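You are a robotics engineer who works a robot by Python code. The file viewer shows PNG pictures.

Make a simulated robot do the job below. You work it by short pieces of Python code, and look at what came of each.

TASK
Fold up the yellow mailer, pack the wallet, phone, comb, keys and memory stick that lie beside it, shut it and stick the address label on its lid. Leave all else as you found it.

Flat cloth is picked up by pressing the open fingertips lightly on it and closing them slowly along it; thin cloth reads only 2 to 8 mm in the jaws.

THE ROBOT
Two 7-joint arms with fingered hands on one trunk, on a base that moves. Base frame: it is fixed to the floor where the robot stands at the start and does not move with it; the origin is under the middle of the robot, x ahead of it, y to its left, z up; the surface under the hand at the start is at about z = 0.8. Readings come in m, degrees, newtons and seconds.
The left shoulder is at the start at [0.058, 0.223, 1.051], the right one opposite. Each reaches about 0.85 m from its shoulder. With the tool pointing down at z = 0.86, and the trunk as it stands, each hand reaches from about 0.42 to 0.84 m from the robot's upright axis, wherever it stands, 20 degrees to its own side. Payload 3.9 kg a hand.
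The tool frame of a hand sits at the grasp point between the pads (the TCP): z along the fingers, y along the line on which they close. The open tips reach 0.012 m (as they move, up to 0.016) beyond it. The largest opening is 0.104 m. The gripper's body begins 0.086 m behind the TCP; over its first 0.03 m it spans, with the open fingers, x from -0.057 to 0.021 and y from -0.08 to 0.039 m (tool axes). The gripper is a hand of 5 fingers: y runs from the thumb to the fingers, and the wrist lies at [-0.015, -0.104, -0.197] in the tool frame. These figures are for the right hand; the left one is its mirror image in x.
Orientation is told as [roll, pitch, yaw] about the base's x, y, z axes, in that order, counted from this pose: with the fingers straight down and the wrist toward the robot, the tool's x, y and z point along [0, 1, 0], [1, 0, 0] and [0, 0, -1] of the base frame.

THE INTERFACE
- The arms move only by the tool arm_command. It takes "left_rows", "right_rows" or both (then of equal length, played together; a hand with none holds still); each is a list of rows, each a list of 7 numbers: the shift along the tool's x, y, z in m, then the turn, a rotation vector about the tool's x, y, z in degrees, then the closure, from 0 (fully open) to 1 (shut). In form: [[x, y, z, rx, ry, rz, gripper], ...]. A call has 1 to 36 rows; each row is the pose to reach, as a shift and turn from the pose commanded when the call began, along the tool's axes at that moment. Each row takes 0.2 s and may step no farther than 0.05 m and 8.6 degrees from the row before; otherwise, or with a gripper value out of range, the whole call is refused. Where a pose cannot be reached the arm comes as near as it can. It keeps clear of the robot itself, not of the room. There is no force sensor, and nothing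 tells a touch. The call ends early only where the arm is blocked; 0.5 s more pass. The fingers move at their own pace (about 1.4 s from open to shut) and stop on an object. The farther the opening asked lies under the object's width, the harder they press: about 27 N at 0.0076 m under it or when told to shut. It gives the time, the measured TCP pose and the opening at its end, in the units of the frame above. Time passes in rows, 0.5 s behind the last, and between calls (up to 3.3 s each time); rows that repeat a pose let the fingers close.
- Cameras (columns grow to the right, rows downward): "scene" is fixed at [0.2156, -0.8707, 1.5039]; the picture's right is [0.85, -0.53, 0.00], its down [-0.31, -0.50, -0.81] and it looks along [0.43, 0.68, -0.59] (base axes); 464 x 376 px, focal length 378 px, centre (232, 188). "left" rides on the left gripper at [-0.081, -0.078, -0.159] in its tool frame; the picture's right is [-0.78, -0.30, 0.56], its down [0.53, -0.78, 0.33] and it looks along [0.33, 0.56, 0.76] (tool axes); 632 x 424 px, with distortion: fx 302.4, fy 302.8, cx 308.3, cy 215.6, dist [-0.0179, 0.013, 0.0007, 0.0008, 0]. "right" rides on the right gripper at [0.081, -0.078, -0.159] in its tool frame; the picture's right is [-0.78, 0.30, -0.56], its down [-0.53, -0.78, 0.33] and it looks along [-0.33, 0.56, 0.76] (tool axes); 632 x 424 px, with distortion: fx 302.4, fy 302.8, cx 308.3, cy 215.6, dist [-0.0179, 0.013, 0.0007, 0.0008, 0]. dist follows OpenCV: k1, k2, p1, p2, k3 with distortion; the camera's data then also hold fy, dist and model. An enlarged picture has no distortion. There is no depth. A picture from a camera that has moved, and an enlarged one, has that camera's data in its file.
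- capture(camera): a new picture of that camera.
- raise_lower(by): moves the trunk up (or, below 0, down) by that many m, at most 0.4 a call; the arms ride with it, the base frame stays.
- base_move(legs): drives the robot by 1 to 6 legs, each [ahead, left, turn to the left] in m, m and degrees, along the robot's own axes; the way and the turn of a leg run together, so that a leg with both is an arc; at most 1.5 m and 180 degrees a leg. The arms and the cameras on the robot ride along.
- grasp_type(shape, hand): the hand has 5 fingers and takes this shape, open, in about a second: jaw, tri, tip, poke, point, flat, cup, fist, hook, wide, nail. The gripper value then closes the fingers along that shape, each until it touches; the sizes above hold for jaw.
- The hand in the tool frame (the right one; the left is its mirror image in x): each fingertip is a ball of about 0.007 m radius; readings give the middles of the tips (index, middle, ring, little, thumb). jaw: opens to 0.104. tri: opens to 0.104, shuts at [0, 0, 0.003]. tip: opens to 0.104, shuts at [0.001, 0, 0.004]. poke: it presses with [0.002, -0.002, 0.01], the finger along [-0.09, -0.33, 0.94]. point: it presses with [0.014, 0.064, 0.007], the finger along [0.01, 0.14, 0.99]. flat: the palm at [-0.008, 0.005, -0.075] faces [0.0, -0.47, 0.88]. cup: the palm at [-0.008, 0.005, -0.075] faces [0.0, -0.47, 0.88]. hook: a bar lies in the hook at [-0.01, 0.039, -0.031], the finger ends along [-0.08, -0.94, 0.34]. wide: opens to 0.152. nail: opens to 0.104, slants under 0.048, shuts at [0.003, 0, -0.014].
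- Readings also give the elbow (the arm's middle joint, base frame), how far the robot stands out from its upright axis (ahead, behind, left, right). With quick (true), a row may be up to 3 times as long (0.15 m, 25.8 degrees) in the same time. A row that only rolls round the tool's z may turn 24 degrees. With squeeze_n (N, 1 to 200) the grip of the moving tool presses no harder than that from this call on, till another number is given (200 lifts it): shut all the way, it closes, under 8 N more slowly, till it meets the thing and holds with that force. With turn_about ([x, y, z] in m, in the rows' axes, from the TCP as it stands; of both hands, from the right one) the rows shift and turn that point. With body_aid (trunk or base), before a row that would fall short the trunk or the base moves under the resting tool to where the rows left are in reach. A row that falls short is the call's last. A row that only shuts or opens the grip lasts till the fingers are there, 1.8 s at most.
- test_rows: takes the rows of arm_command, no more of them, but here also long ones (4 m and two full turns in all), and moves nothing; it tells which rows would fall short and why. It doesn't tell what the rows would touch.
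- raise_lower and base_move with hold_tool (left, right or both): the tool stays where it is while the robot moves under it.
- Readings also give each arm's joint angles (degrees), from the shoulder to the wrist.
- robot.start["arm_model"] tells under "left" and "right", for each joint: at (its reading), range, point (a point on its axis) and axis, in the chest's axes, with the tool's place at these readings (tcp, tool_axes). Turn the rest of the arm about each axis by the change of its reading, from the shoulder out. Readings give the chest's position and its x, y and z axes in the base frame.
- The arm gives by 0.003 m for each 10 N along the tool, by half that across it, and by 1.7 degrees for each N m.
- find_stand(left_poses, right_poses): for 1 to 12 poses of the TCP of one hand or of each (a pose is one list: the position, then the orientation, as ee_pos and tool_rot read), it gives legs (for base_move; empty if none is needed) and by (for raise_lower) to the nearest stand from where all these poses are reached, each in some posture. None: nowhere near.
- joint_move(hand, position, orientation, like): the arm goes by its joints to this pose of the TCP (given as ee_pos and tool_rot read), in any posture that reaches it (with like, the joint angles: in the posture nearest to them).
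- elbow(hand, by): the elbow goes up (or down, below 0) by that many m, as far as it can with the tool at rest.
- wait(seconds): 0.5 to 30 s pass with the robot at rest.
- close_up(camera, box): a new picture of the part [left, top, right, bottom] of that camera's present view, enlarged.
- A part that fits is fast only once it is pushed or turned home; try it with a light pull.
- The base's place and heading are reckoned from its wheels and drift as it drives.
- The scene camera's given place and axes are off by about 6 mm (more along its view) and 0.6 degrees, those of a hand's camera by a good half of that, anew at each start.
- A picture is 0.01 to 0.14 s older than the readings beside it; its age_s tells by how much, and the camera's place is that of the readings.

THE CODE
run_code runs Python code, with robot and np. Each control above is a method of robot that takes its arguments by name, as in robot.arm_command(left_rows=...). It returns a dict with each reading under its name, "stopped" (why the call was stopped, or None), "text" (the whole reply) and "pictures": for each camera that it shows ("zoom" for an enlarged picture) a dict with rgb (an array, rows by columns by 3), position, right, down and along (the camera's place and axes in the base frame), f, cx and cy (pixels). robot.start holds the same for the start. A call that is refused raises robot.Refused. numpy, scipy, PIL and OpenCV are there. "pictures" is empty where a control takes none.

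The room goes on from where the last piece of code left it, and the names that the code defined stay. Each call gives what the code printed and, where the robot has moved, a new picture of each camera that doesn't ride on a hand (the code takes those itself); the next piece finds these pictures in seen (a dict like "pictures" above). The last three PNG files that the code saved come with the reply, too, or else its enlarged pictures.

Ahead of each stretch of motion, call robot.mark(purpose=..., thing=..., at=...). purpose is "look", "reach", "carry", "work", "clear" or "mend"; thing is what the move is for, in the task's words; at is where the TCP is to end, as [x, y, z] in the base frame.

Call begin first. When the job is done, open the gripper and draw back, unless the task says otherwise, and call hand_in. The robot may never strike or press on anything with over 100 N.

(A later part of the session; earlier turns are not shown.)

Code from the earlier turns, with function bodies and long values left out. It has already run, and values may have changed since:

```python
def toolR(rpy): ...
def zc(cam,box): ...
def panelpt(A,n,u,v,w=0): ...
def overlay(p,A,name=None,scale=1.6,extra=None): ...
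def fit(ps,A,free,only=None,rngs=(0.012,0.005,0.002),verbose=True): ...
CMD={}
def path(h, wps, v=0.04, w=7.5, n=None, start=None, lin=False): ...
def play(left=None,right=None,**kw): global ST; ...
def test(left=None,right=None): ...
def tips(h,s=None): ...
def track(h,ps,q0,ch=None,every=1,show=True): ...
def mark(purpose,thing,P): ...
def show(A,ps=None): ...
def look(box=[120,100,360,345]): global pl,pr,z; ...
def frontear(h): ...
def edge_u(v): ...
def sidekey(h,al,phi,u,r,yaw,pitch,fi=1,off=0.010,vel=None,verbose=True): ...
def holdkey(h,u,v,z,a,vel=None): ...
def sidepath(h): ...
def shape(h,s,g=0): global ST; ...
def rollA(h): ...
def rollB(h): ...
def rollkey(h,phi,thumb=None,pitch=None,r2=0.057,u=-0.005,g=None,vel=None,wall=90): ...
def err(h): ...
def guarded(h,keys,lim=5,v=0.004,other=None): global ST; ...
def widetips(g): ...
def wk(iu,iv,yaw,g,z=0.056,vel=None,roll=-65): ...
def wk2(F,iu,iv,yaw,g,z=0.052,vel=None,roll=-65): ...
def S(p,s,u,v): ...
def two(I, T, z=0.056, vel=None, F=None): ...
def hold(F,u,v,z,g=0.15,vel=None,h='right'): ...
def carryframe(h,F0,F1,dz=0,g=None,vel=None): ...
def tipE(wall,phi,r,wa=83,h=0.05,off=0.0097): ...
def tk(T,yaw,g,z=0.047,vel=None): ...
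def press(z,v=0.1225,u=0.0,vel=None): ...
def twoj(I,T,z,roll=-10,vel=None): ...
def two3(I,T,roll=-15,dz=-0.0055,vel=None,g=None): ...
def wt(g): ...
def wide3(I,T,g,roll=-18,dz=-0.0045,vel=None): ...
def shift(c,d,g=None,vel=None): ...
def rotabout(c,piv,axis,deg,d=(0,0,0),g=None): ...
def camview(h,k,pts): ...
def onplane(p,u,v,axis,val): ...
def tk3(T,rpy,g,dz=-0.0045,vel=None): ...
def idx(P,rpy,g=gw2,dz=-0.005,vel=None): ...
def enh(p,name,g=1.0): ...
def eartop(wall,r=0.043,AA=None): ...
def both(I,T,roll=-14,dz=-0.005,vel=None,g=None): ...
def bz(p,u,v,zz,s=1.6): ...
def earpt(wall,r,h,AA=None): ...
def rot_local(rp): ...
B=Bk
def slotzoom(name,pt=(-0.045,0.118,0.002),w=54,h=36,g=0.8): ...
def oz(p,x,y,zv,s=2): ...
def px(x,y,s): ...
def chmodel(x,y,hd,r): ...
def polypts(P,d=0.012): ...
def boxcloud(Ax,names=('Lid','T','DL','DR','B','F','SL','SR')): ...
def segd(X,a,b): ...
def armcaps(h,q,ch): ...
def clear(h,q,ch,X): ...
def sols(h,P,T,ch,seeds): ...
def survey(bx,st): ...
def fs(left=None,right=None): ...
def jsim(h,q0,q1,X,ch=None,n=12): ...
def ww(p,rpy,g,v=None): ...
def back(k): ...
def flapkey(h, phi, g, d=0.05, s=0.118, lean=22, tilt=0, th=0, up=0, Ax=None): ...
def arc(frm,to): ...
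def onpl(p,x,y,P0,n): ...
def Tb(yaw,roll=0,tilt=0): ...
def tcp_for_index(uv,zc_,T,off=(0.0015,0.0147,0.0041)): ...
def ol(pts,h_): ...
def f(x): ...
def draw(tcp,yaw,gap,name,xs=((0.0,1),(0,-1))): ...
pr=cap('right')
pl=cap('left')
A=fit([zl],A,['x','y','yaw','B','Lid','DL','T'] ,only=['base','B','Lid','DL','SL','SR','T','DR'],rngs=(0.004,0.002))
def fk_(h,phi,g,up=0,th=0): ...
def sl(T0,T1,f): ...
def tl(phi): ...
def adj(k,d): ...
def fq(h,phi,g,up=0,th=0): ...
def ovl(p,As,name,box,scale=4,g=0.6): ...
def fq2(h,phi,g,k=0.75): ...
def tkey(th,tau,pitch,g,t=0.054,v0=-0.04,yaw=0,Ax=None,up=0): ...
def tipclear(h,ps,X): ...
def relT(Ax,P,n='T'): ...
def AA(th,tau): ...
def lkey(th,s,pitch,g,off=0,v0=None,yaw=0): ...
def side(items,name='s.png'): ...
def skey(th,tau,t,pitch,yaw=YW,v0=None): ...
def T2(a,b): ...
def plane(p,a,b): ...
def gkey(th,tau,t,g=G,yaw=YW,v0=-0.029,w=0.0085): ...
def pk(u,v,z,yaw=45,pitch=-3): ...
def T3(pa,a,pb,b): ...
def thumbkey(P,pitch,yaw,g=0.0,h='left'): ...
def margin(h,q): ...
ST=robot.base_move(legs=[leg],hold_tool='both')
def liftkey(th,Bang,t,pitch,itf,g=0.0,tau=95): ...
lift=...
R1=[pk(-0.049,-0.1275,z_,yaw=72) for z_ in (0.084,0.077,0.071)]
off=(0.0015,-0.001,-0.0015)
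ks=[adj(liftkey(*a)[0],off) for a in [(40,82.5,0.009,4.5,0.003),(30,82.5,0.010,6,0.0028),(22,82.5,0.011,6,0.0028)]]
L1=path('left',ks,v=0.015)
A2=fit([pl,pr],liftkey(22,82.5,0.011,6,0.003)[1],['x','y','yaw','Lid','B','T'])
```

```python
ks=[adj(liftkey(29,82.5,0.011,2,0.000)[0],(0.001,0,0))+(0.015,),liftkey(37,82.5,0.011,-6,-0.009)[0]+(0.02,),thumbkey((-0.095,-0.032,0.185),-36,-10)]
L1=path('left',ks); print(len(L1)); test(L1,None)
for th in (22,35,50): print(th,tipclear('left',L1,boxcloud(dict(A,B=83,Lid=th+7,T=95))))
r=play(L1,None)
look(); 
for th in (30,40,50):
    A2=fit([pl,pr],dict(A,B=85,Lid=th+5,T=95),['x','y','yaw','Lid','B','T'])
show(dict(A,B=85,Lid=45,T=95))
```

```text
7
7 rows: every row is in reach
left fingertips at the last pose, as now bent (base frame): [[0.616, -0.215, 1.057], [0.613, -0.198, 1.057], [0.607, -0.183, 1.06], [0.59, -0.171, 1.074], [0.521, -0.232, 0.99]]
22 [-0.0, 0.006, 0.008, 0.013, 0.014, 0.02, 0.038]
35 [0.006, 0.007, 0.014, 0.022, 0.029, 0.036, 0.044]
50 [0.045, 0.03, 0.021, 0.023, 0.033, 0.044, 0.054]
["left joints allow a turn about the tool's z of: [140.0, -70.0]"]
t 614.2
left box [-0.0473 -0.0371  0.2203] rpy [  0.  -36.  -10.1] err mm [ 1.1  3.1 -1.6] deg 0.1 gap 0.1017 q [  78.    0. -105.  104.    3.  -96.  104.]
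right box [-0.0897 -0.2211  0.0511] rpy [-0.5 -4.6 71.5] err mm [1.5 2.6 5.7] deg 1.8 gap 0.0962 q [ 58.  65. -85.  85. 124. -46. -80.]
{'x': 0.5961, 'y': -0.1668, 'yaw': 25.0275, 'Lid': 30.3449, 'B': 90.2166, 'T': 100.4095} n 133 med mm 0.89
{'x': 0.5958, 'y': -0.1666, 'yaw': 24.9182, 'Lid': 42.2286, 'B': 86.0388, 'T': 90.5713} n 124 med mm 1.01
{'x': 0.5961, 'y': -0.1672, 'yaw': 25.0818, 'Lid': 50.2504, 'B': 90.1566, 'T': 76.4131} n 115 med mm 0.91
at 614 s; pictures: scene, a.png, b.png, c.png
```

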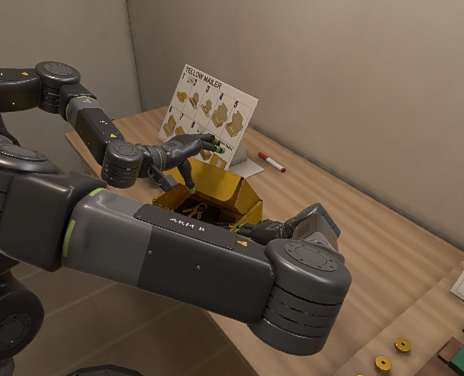

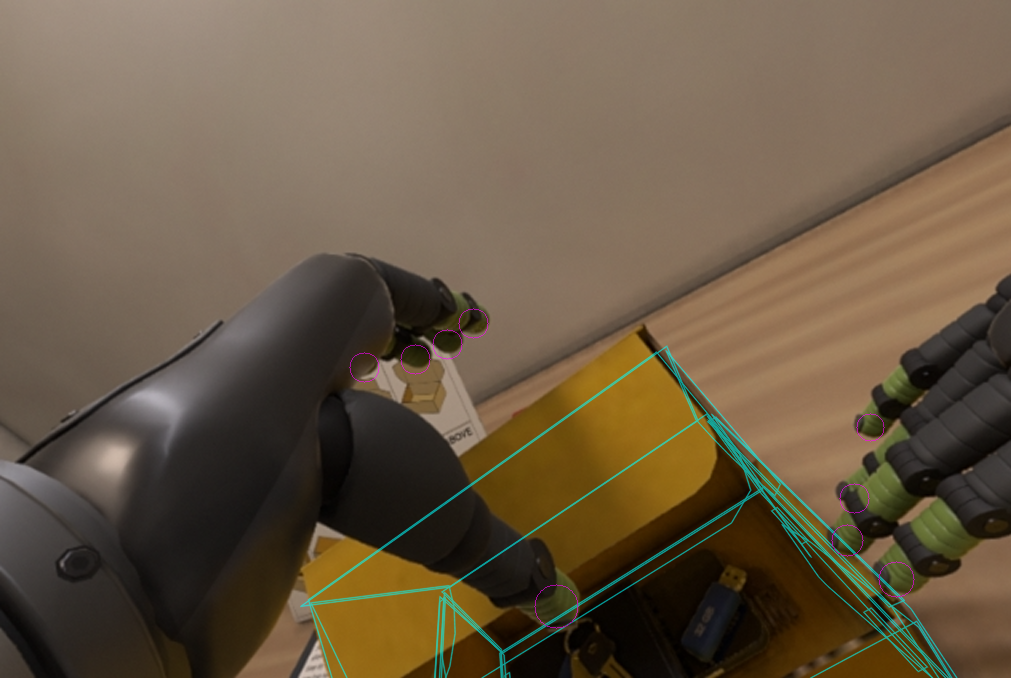

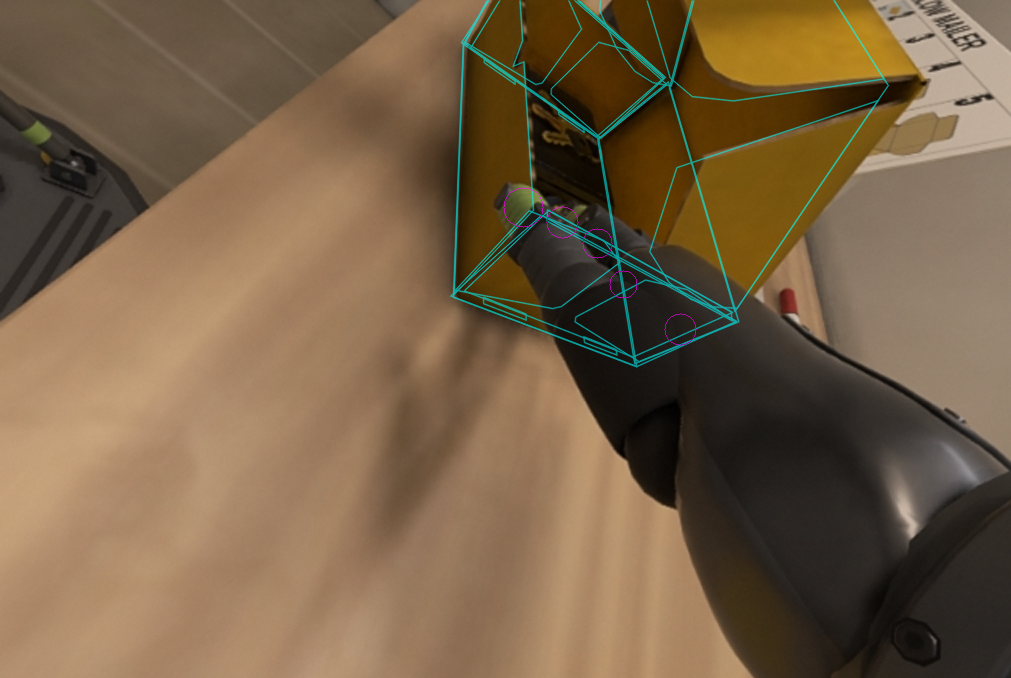

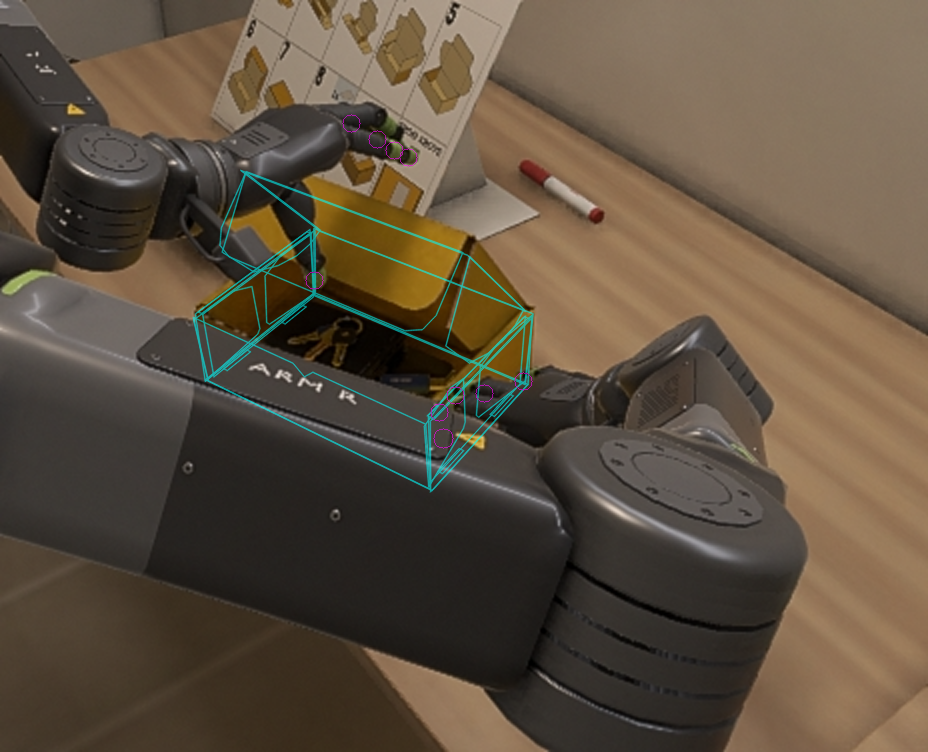

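```python
z1=zc('left',[300,170,620,424]); enh(z1,'a.png',0.6)
z2=zc('right',[380,0,632,200]); enh(z2,'b.png',0.6)
A2=fit([pl,pr,z1,z2],dict(A,B=85,Lid=38,T=97),['x','y','yaw','Lid','B','T']); overlay(z2,A2,'c.png')
```

```text
{'x': 0.5962, 'y': -0.1669, 'yaw': 24.4555, 'Lid': 34.6828, 'B': 88.8622, 'T': 101.8155} n 232 med mm 0.91
at 614 s; pictures: a.png, b.png, c.png
```

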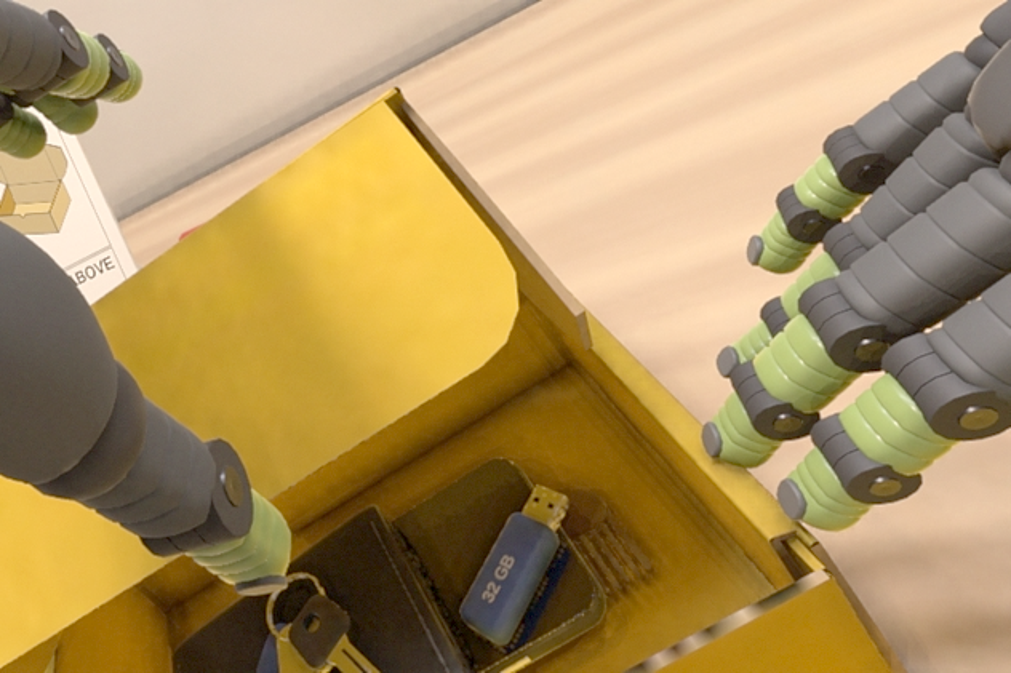

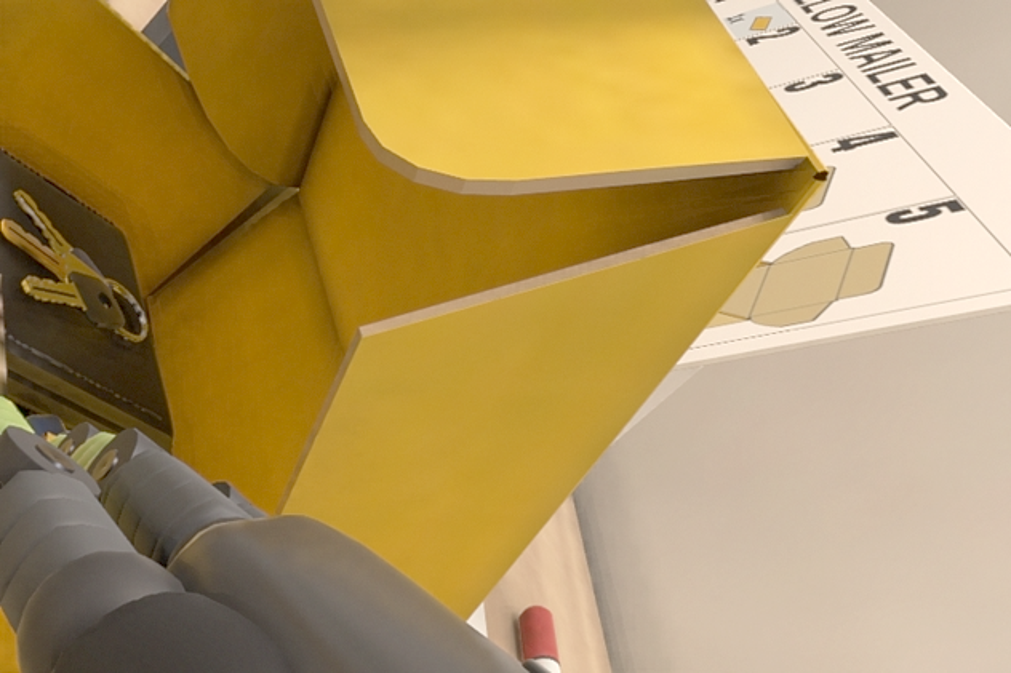

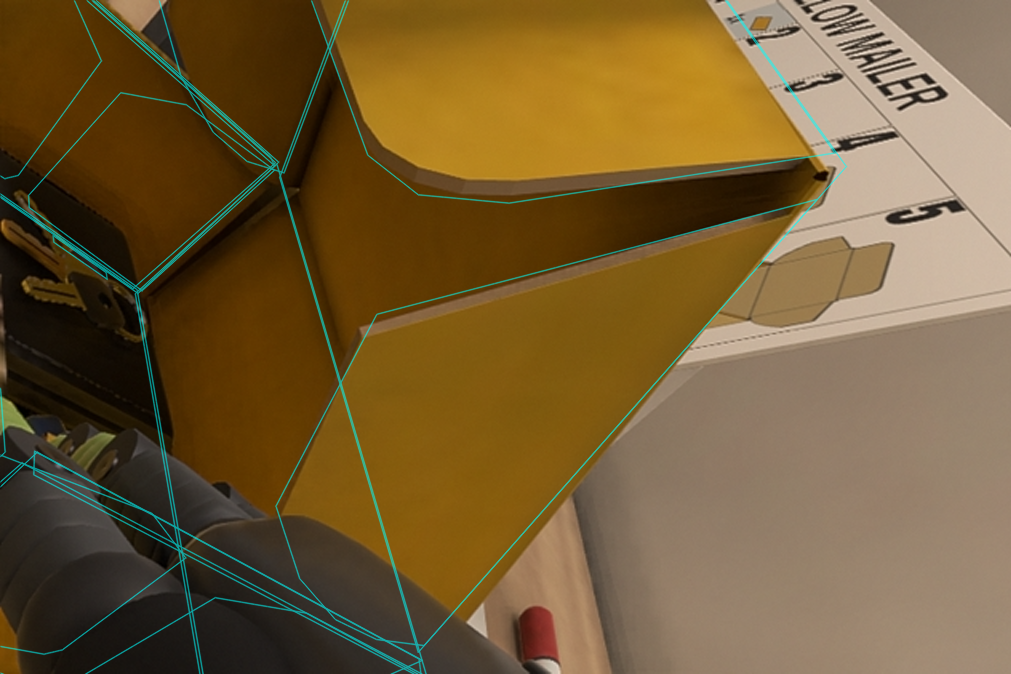

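```python
print('ridge R',T3(z1,(397,91),z2,(824,176)))
print('flap corner',T3(z1,(583,314),z2,(359,331)))
print('tuck pts',T3(z1,(515,272),z2,(463,181)),T3(z1,(518,305),z2,(414,168)),T3(z1,(505,343),z2,(382,147)))
for Ax in (dict(A,B=83,Lid=42,T=96),dict(A,B=83,Lid=43,T=97)):
    print(np.round(B.b(panelpt(Ax,'Lid',0.3095,-0.1145,-0.002)),4),np.round(B.b(panelpt(Ax,'DR',0.279,-0.183,-0.0014)),4),np.round(B.b(panelpt(Ax,'T',0.376,-0.1035,-0.0027)),4),np.round(B.b(panelpt(Ax,'T',0.382,-0.09,-0.0027)),4))
```

```text
ridge R (array([-0.001 , -0.1125,  0.2014]), [0.0, 0.0])
flap corner (array([-0.0386, -0.1139,  0.1357]), [0.0005, 0.0005])
tuck pts (array([-0.0448, -0.1055,  0.1634]), [0.0008, 0.0008]) (array([-0.0503, -0.1009,  0.1589]), [0.0013, 0.0013]) (array([-0.0536, -0.0931,  0.1555]), [0.0006, 0.0006])
[ 0.0014 -0.1145  0.2024] [-0.0381 -0.1175  0.1375] [-0.051  -0.1035  0.1596] [-0.0555 -0.09    0.1556]
[-0.0008 -0.1145  0.2009] [-0.0392 -0.1175  0.1353] [-0.0517 -0.1035  0.1562] [-0.0561 -0.09    0.1521]
at 614 s; pictures: none, as the robot has not moved
```

```python
A.update(B=83,Lid=42.5,T=95)
VP=-0.035
def ck(u,z,pitch,g,yaw=0,v=None):
    T=B.R@toolR((0,pitch,yaw)); return (B.w((u,VP if v is None else v,z))-T@np.array([0,0,0.003]),T,g)
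k1=thumbkey((-0.082,VP,0.142),-66,-3,0.3); k2=thumbkey((-0.037,VP,0.139),-78,0,0.42)
L1=path('left',[k1,k2+(0.02,)]); print(len(L1),[round(k[2],2) for k in L1])
X=boxcloud(A); print(tipclear('left',L1,X))
k3=ck(-0.029,0.187,-78,0.7); k4=ck(-0.027,0.197,-78,1.0)
unf=[ck(-0.024,0.21,-66,1),ck(-0.019,0.226,-52,1),ck(-0.013,0.238,-40,1),ck(-0.007,0.247,-29,1)]
track('left',L1+[k3,k4]+unf,ST['left_joint angles'],every=2)
test(L1+[k3,k4]+unf,None)
k=k2; print('wrist',np.round(B.b(k[0]+k[1]@np.array([0.015,-0.104,-0.197])),3),'cam',np.round(B.b(k[0]+k[1]@np.array([-0.081,-0.078,-0.159])),3),'body',np.round(B.b(k[0]+k[1]@np.array([0,-0.08,-0.1])),3), 'right cam',np.round(B.b(pr['position']),3))
```

```text
6 [0.07, 0.14, 0.21, 0.29, 0.35, 0.42]
[0.038, 0.033, 0.028, 0.023, 0.012, 0.016]
0 [  76.   -3. -110.  103.   -5. -102.  108.] err 0.000 0.0 margin 13 elbow [-0.17  0.28  0.37] wrist [-0.26  0.01  0.28]
2 [  71.   -8. -121.   95.  -19. -111.  114.] err 0.000 0.0 margin 4 elbow [-0.18  0.25  0.34] wrist [-0.29 -0.    0.21]
4 [  64.  -12. -126.   80.  -31. -115.  116.] err 0.000 0.0 margin 0 elbow [-0.21  0.23  0.31] wrist [-0.28 -0.01  0.14]
6 [  63.  -14. -128.   72.  -34. -114.  119.] err 0.000 0.0 margin 1 elbow [-0.21  0.22  0.31] wrist [-0.25 -0.02  0.13]
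8 [  69.  -10. -119.   85.  -25. -111.  113.] err 0.000 0.0 margin 4 elbow [-0.19  0.24  0.33] wrist [-0.25 -0.02  0.2 ]
10 [  75.   -4. -100.   95.   -1. -102.  101.] err 0.000 0.0 margin 13 elbow [-0.17  0.27  0.37] wrist [-0.22 -0.02  0.32]
11 [ 76.  -2. -92.  94.  11. -98.  94.] err 0.000 0.0 margin 17 elbow [-0.16  0.28  0.38] wrist [-0.2  -0.02  0.37]
12 rows: every row is in reach
left fingertips at the last pose, as now bent (base frame): [[0.652, -0.184, 1.079], [0.646, -0.168, 1.078], [0.637, -0.154, 1.081], [0.621, -0.144, 1.097], [0.555, -0.22, 1.023]]
wrist [-0.246 -0.02   0.116] cam [-0.203 -0.116  0.134] body [-0.146 -0.035  0.119] right cam [-0.194 -0.279  0.197]
at 614 s; pictures: scene
```

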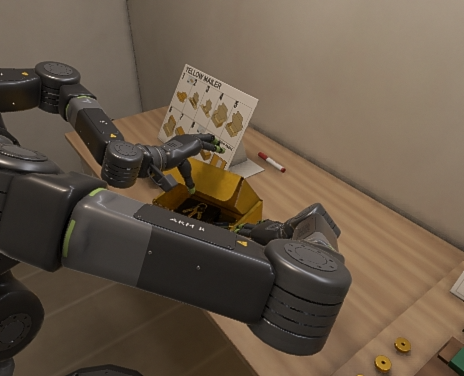

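```python
VP=-0.015
k1=thumbkey((-0.082,VP,0.142),-66,-3,0.3); k2=thumbkey((-0.037,VP,0.139),-78,0,0.42)
L1=path('left',[k1,k2+(0.02,)])
mark('mend','tuck flap of the yellow mailer',L1[-1][0])
r=play(L1,None)
look(); show(A); print(np.round([B.b(t) for t in tips('left')],4)); print(relT(A,tips('left'),'T').tolist())
```

```text
["left joints allow a turn about the tool's z of: [150.0, -40.0]"]
t 616.6
left box [-0.0322 -0.0163  0.1748] rpy [  0.4 -78.1  -0.7] err mm [-0.8 -1.3 -2. ] deg 0.3 gap 0.0616 q [  53.   -6. -114.   74.  -54. -107.  111.]
right box [-0.0898 -0.2214  0.051 ] rpy [-0.5 -4.6 71.4] err mm [1.4 2.3 5.6] deg 1.8 gap 0.0962 q [ 58.  65. -85.  85. 124. -46. -80.]
[[-0.0203 -0.0217  0.2107]
 [-0.0216 -0.0058  0.2103]
 [-0.0243  0.01    0.2117]
 [-0.0351  0.0254  0.2165]
 [-0.0374 -0.0164  0.1376]]
[[0.0086, -0.0209], [0.0099, -0.0215], [0.011, -0.0243], [0.0161, -0.0349], [0.0691, 0.0236]]
at 617 s; pictures: scene, a.png, b.png, c.png
```

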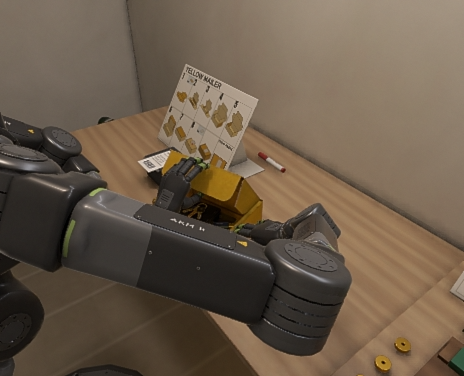

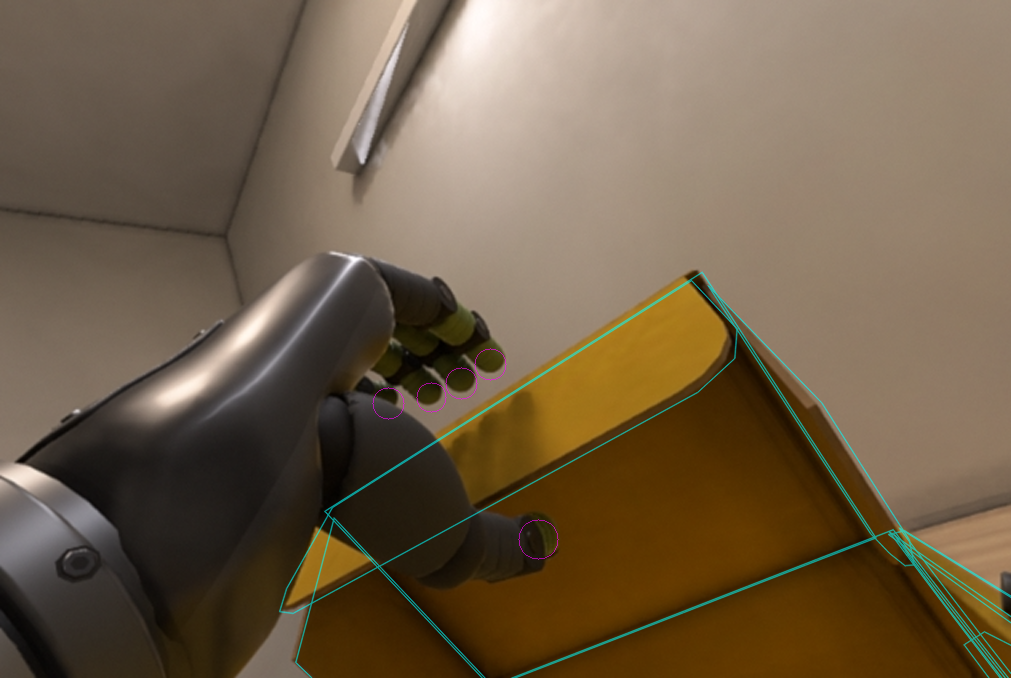

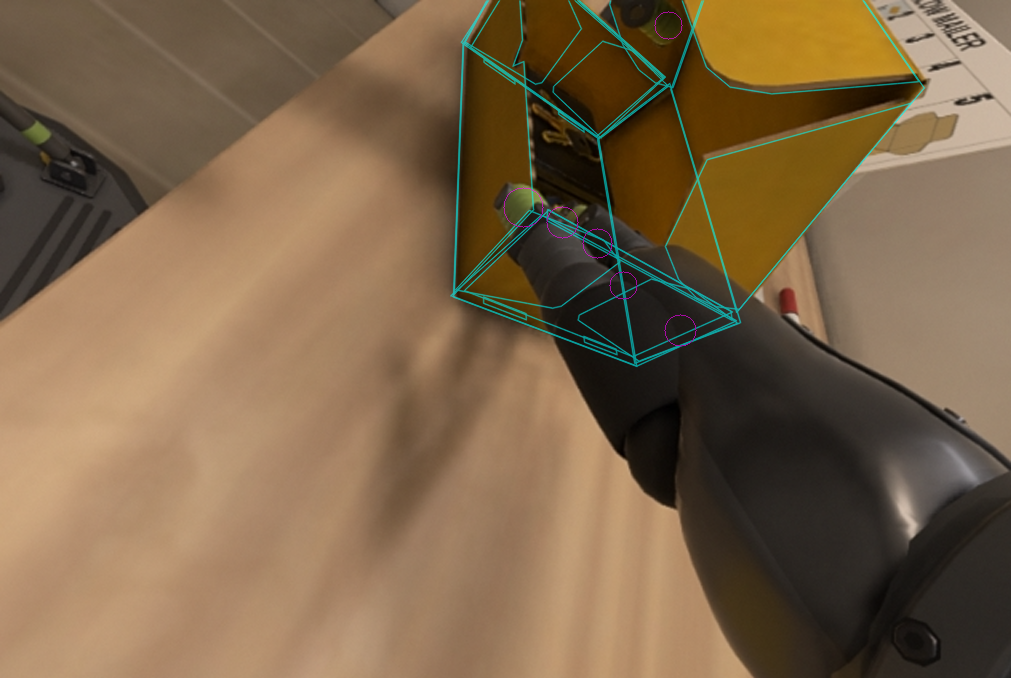

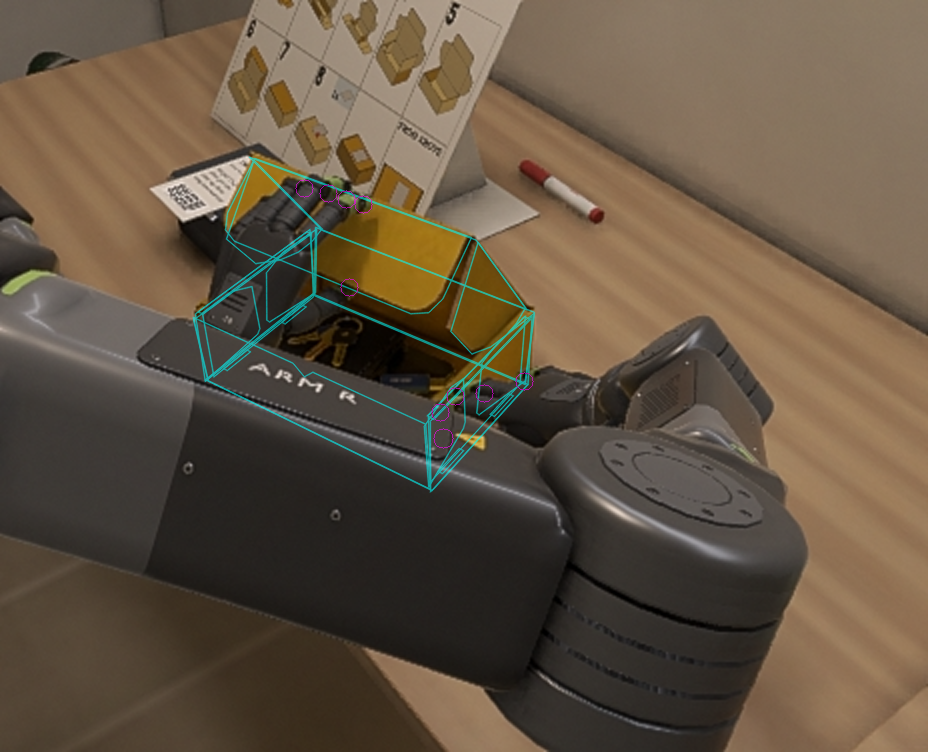

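```python
L1=[ck(-0.029,0.185,-78,0.55),ck(-0.027,0.193,-78,0.7),ck(-0.025,0.199,-78,0.85),ck(-0.024,0.202,-77,1.0),ck(-0.024,0.202,-77,1.0)]
r=play(L1,None,squeeze_n=27)
look(); 
A2=fit([pl,pr],dict(A,Lid=31,T=80),['Lid','T']); show(A2); print(np.round([B.b(t) for t in tips('left')],4)); print(relT(A2,tips('left'),'T').tolist())
```

```text
["left joints allow a turn about the tool's z of: [160.0, -40.0]"]
t 618.1
left box [-0.0264 -0.0147  0.1997] rpy [ -0.1 -76.9  -0. ] err mm [ 0.6  0.3 -3. ] deg 0.1 gap 0.0157 q [  51.   -2. -106.   79.  -59. -102.  104.]
right box [-0.0899 -0.2211  0.0509] rpy [-0.2 -4.6 71.5] err mm [1.3 2.6 5.5] deg 1.7 gap 0.0962 q [ 58.  65. -86.  85. 124. -46. -80.]
{'Lid': 32.6035, 'T': 81.3417} n 91 med mm 0.92
[[-0.021  -0.0209  0.2064]
 [-0.0202 -0.0033  0.2061]
 [-0.0229  0.0121  0.209 ]
 [-0.0362  0.028   0.213 ]
 [-0.0299 -0.015   0.1702]]
[[0.0436, -0.0057], [0.0429, -0.0052], [0.0446, -0.0087], [0.0562, -0.0164], [0.0626, 0.0263]]
at 619 s; pictures: scene, a.png, b.png, c.png
```

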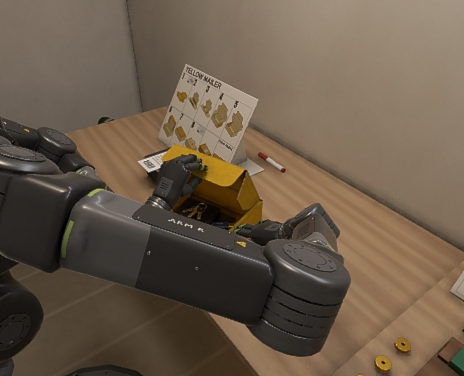

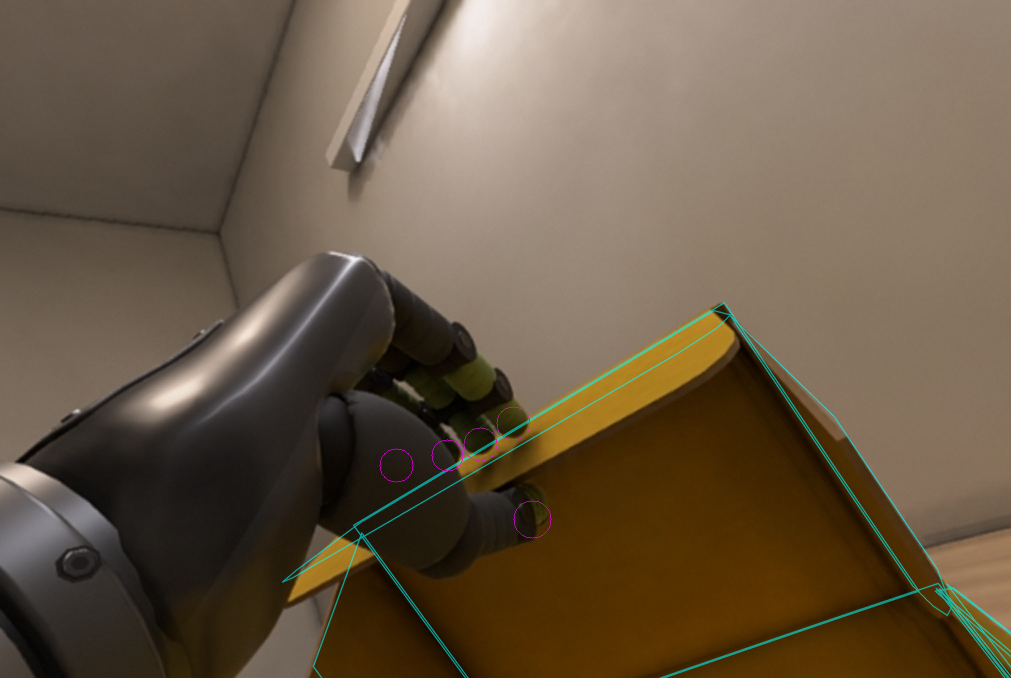

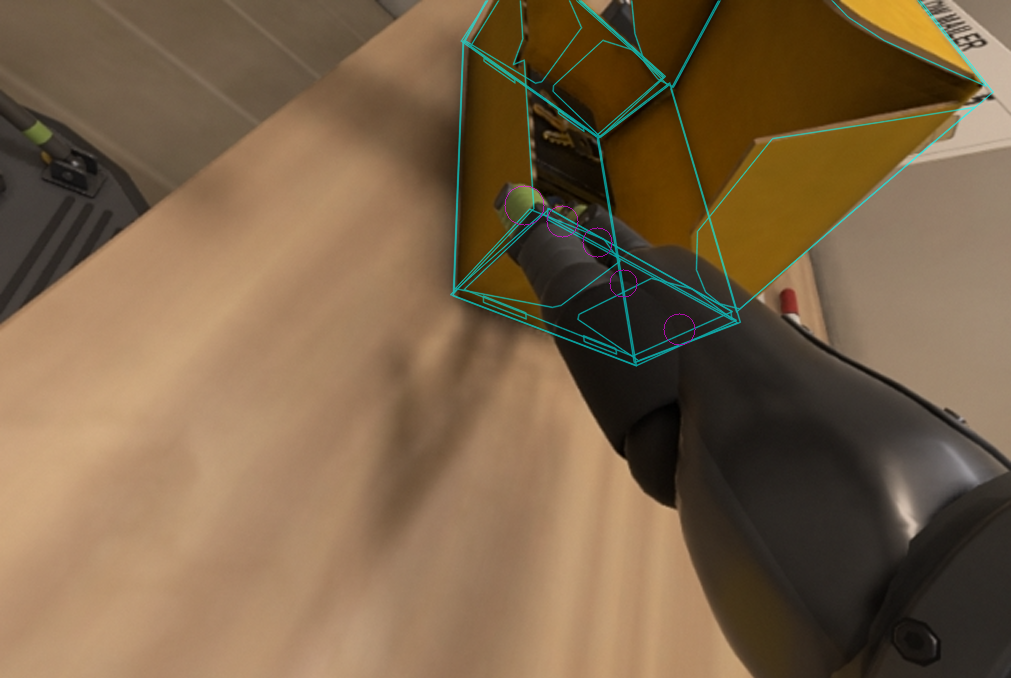

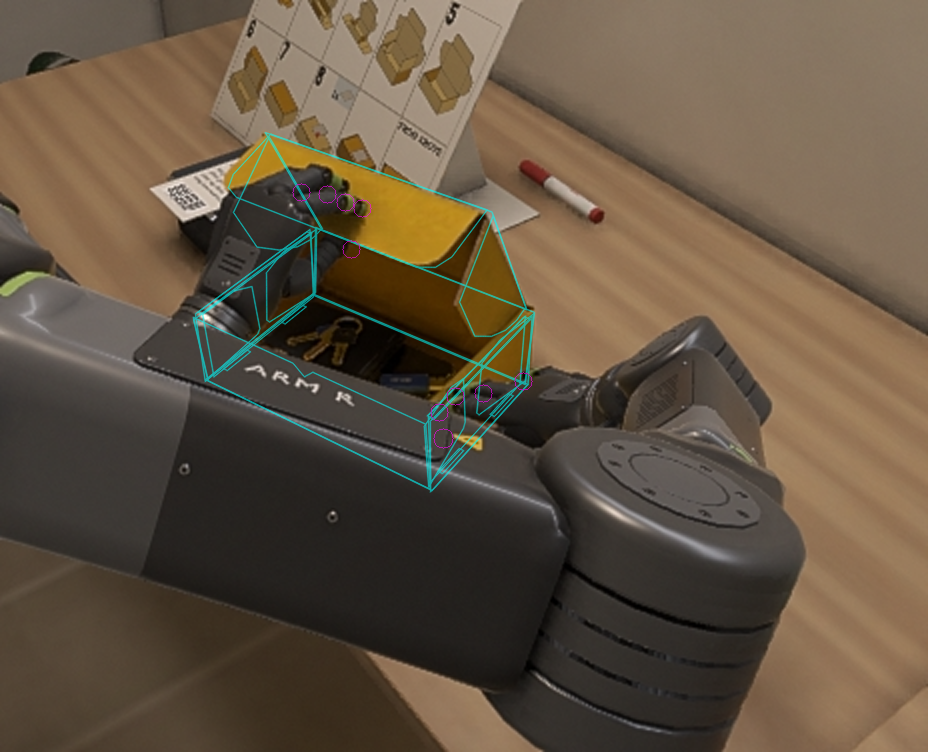

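```python
look(); 
A2=fit([pl,pr],dict(A,Lid=31,T=80),['Lid','T']); show(A2)
```

```text
{'Lid': 33.779, 'T': 74.3748} n 96 med mm 0.55
at 619 s; pictures: a.png, b.png, c.png
```

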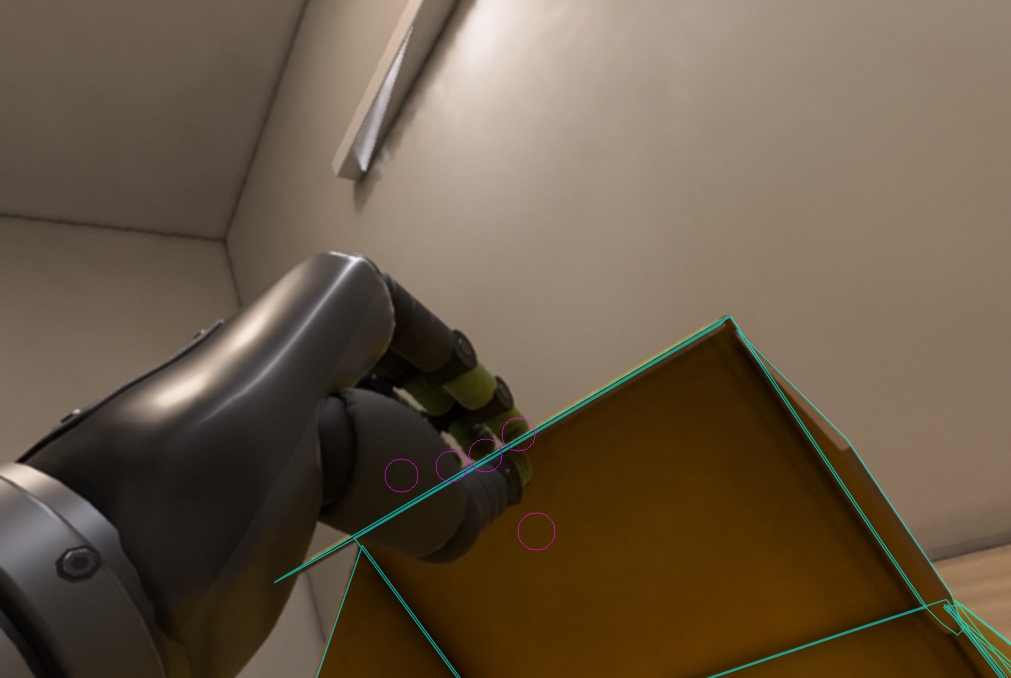

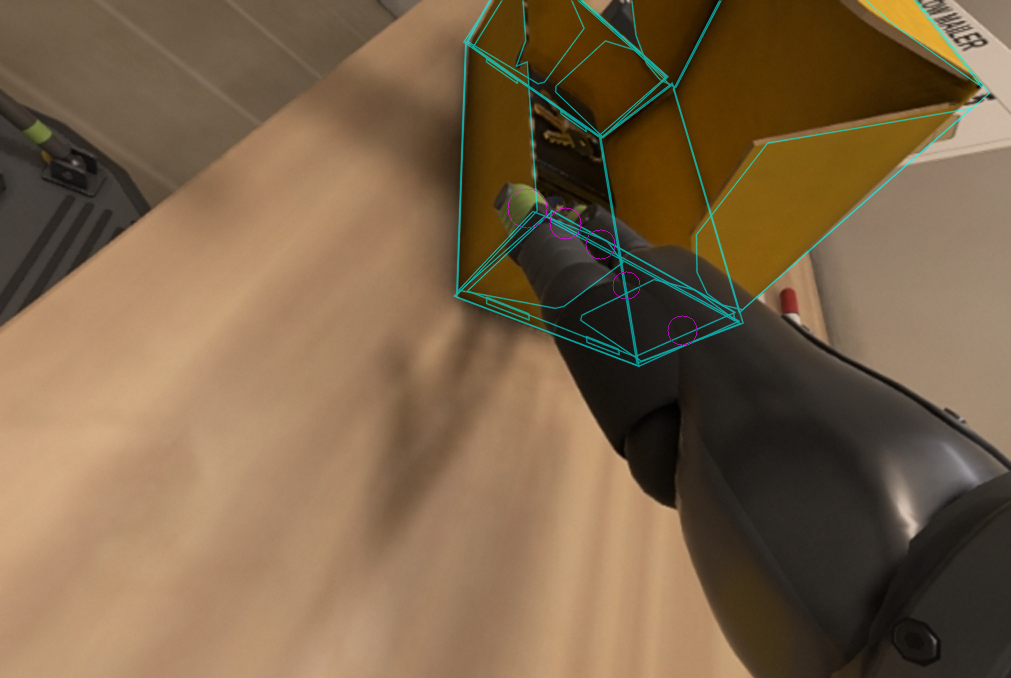

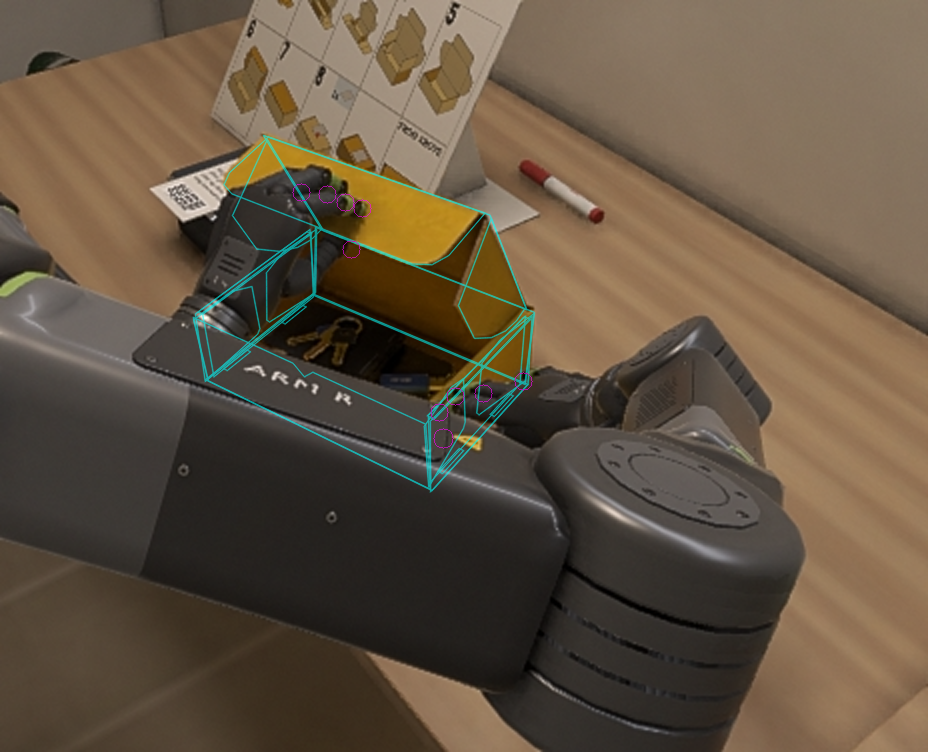

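```python
def uk(th,tau,pitch,g=1.0,t=0.043,d=(0,0,0.002)):
    P=B.b(panelpt(dict(A,B=83,Lid=th+7,T=tau),'T',0.3095+t,VP,-0.00135)); return adj(ck(P[0],P[2],pitch,g),d)
print(np.round(B.b(uk(26.5,75,-77)[0]),4),np.round(B.b(CMD['left'][0]),4))
fs_=np.linspace(0,1,7)[1:]
L1=[uk(26.5-3.5*f,75-41*f,-77+45*f,d=(0.0005,0,0.001)) for f in fs_]
test(L1,None)
r=play(L1,None)
look(); A2=fit([pl,pr],dict(A,Lid=30,T=36),['Lid','T']); show(A2); print(relT(A2,tips('left'),'T').tolist())
```

```text
[-0.0253 -0.015   0.208 ] [-0.0269 -0.015   0.2027]
6 rows: every row is in reach
left fingertips at the last pose, as now bent (base frame): [[0.598, -0.185, 1.046], [0.593, -0.168, 1.047], [0.583, -0.156, 1.048], [0.571, -0.144, 1.059], [0.583, -0.186, 1.04]]
["left joints allow a turn about the tool's z of: [250.0, -40.0]"]
t 620.7
left box [-0.0085 -0.0157  0.2481] rpy [ -0.2 -32.8  -0.4] err mm [-0.1 -0.7  3.4] deg 1.0 gap 0.0033 q [ 56.  -1. -75.  99. -14. -98.  74.]
right box [-0.0899 -0.2209  0.0513] rpy [-0.4 -4.6 71.4] err mm [1.3 2.8 5.9] deg 1.8 gap 0.0962 q [ 58.  65. -86.  85. 124. -46. -80.]
{'Lid': 32.3392, 'T': 27.2823} n 104 med mm 0.79
[[0.0425, -0.0071], [0.0414, -0.0092], [0.0463, -0.009], [0.0555, -0.0145], [0.049, 0.0045]]
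at 621 s; pictures: scene, a.png, b.png, c.png
```

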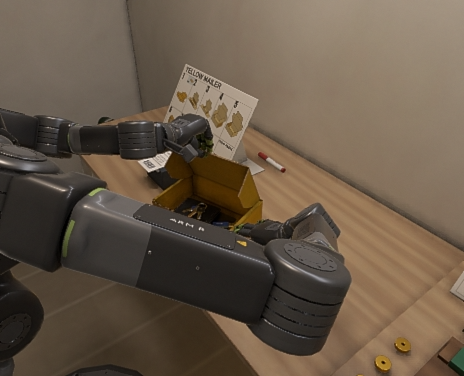

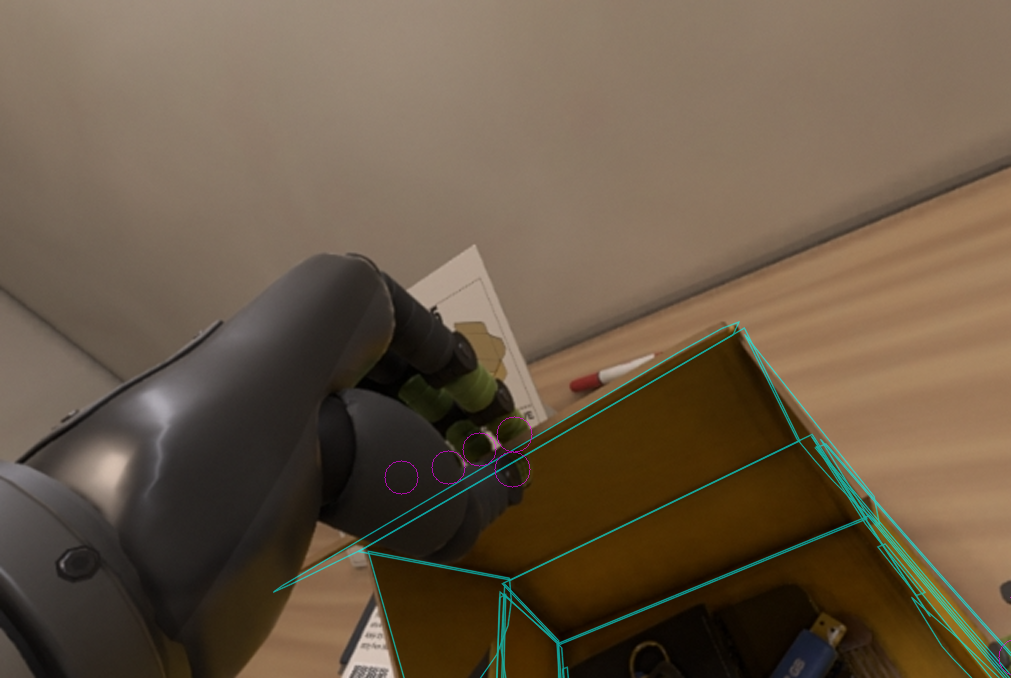

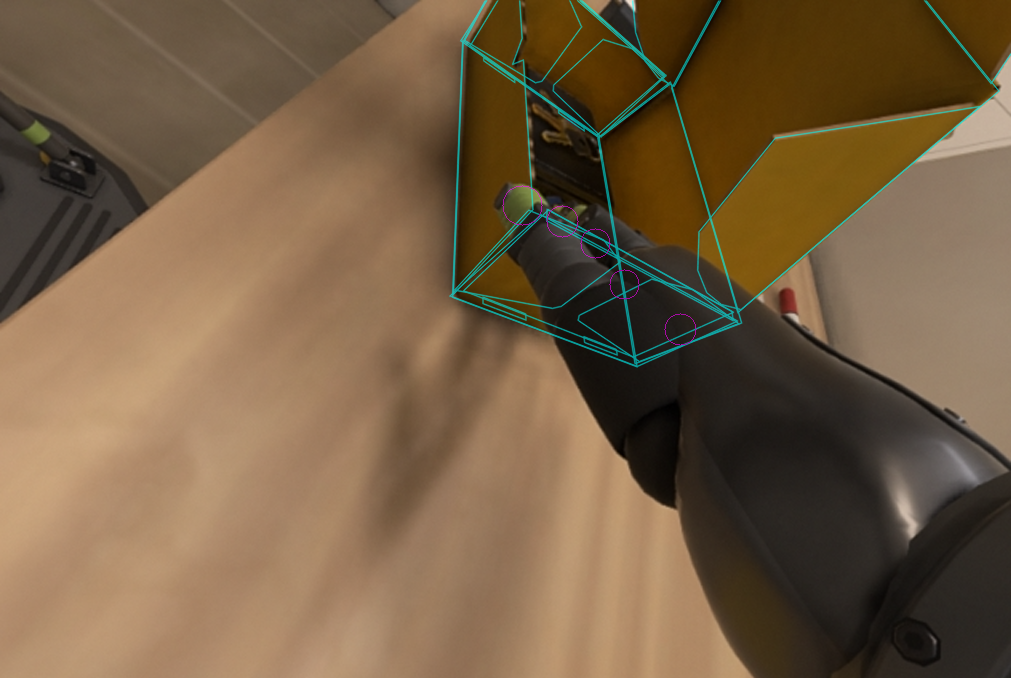

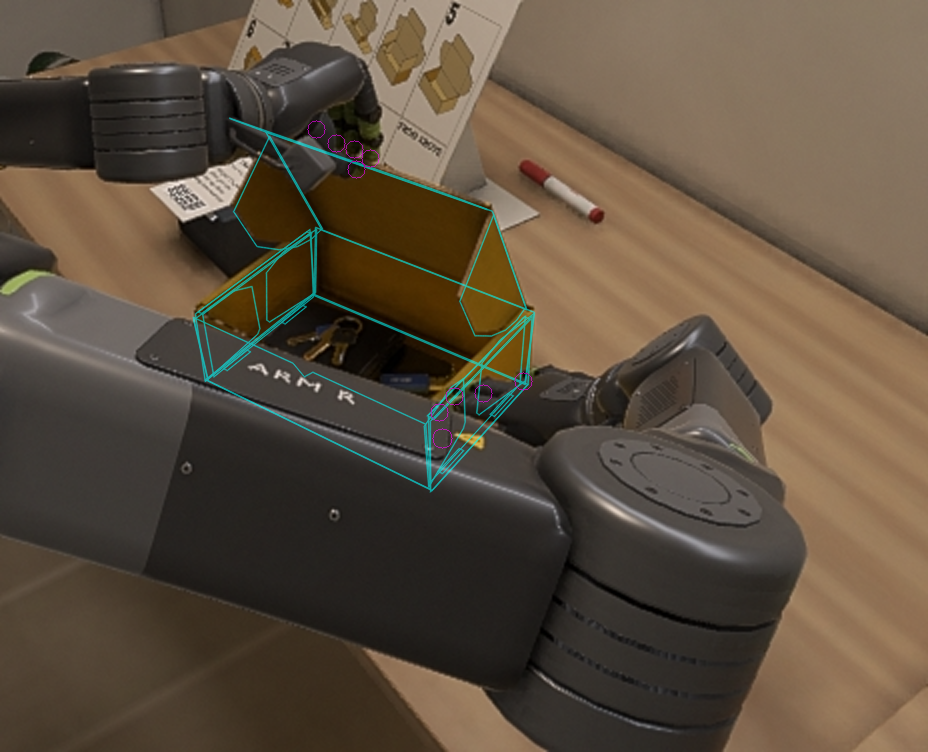

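```python
L1=[uk(26,34,-36,t=0.046,d=(0,0,0)),uk(28,41,-39,t=0.046,d=(0,0,0)),uk(30,48,-41,0.8,t=0.046,d=(0,0,0))]; L1.append((L1[-1][0],L1[-1][1],0.0))
r=play(L1,None,squeeze_n=200)
look(); 
for th,ta in ((33,45),(33,58)): A2=fit([pl,pr],dict(A,Lid=th+7,T=ta),['Lid','T'])
show(A2); print(np.round([B.b(t) for t in tips('left')],4))
```

```text
["left joints allow a turn about the tool's z of: [280.0, -40.0]"]
t 626.5
left box [-0.0349 -0.0139  0.2208] rpy [  0.1 -40.9  -0. ] err mm [ 0.3  1.1 -0.5] deg 0.1 gap 0.0973 q [  53.    0.  -85.  101.  -26. -100.   81.]
right box [-0.0902 -0.2209  0.0504] rpy [-0.5 -4.6 71.7] err mm [0.9 2.8 5. ] deg 1.7 gap 0.0962 q [ 58.  65. -86.  85. 124. -46. -80.]
{'Lid': 40.3406, 'T': 46.9614} n 114 med mm 0.90
{'Lid': 40.3934, 'T': 61.8947} n 111 med mm 0.88
[[ 0.0105 -0.0197  0.2557]
 [ 0.0125 -0.003   0.2563]
 [ 0.0112  0.0135  0.2594]
 [-0.0046  0.0296  0.2729]
 [-0.0781 -0.0142  0.1809]]
at 628 s; pictures: scene, a.png, b.png, c.png
```

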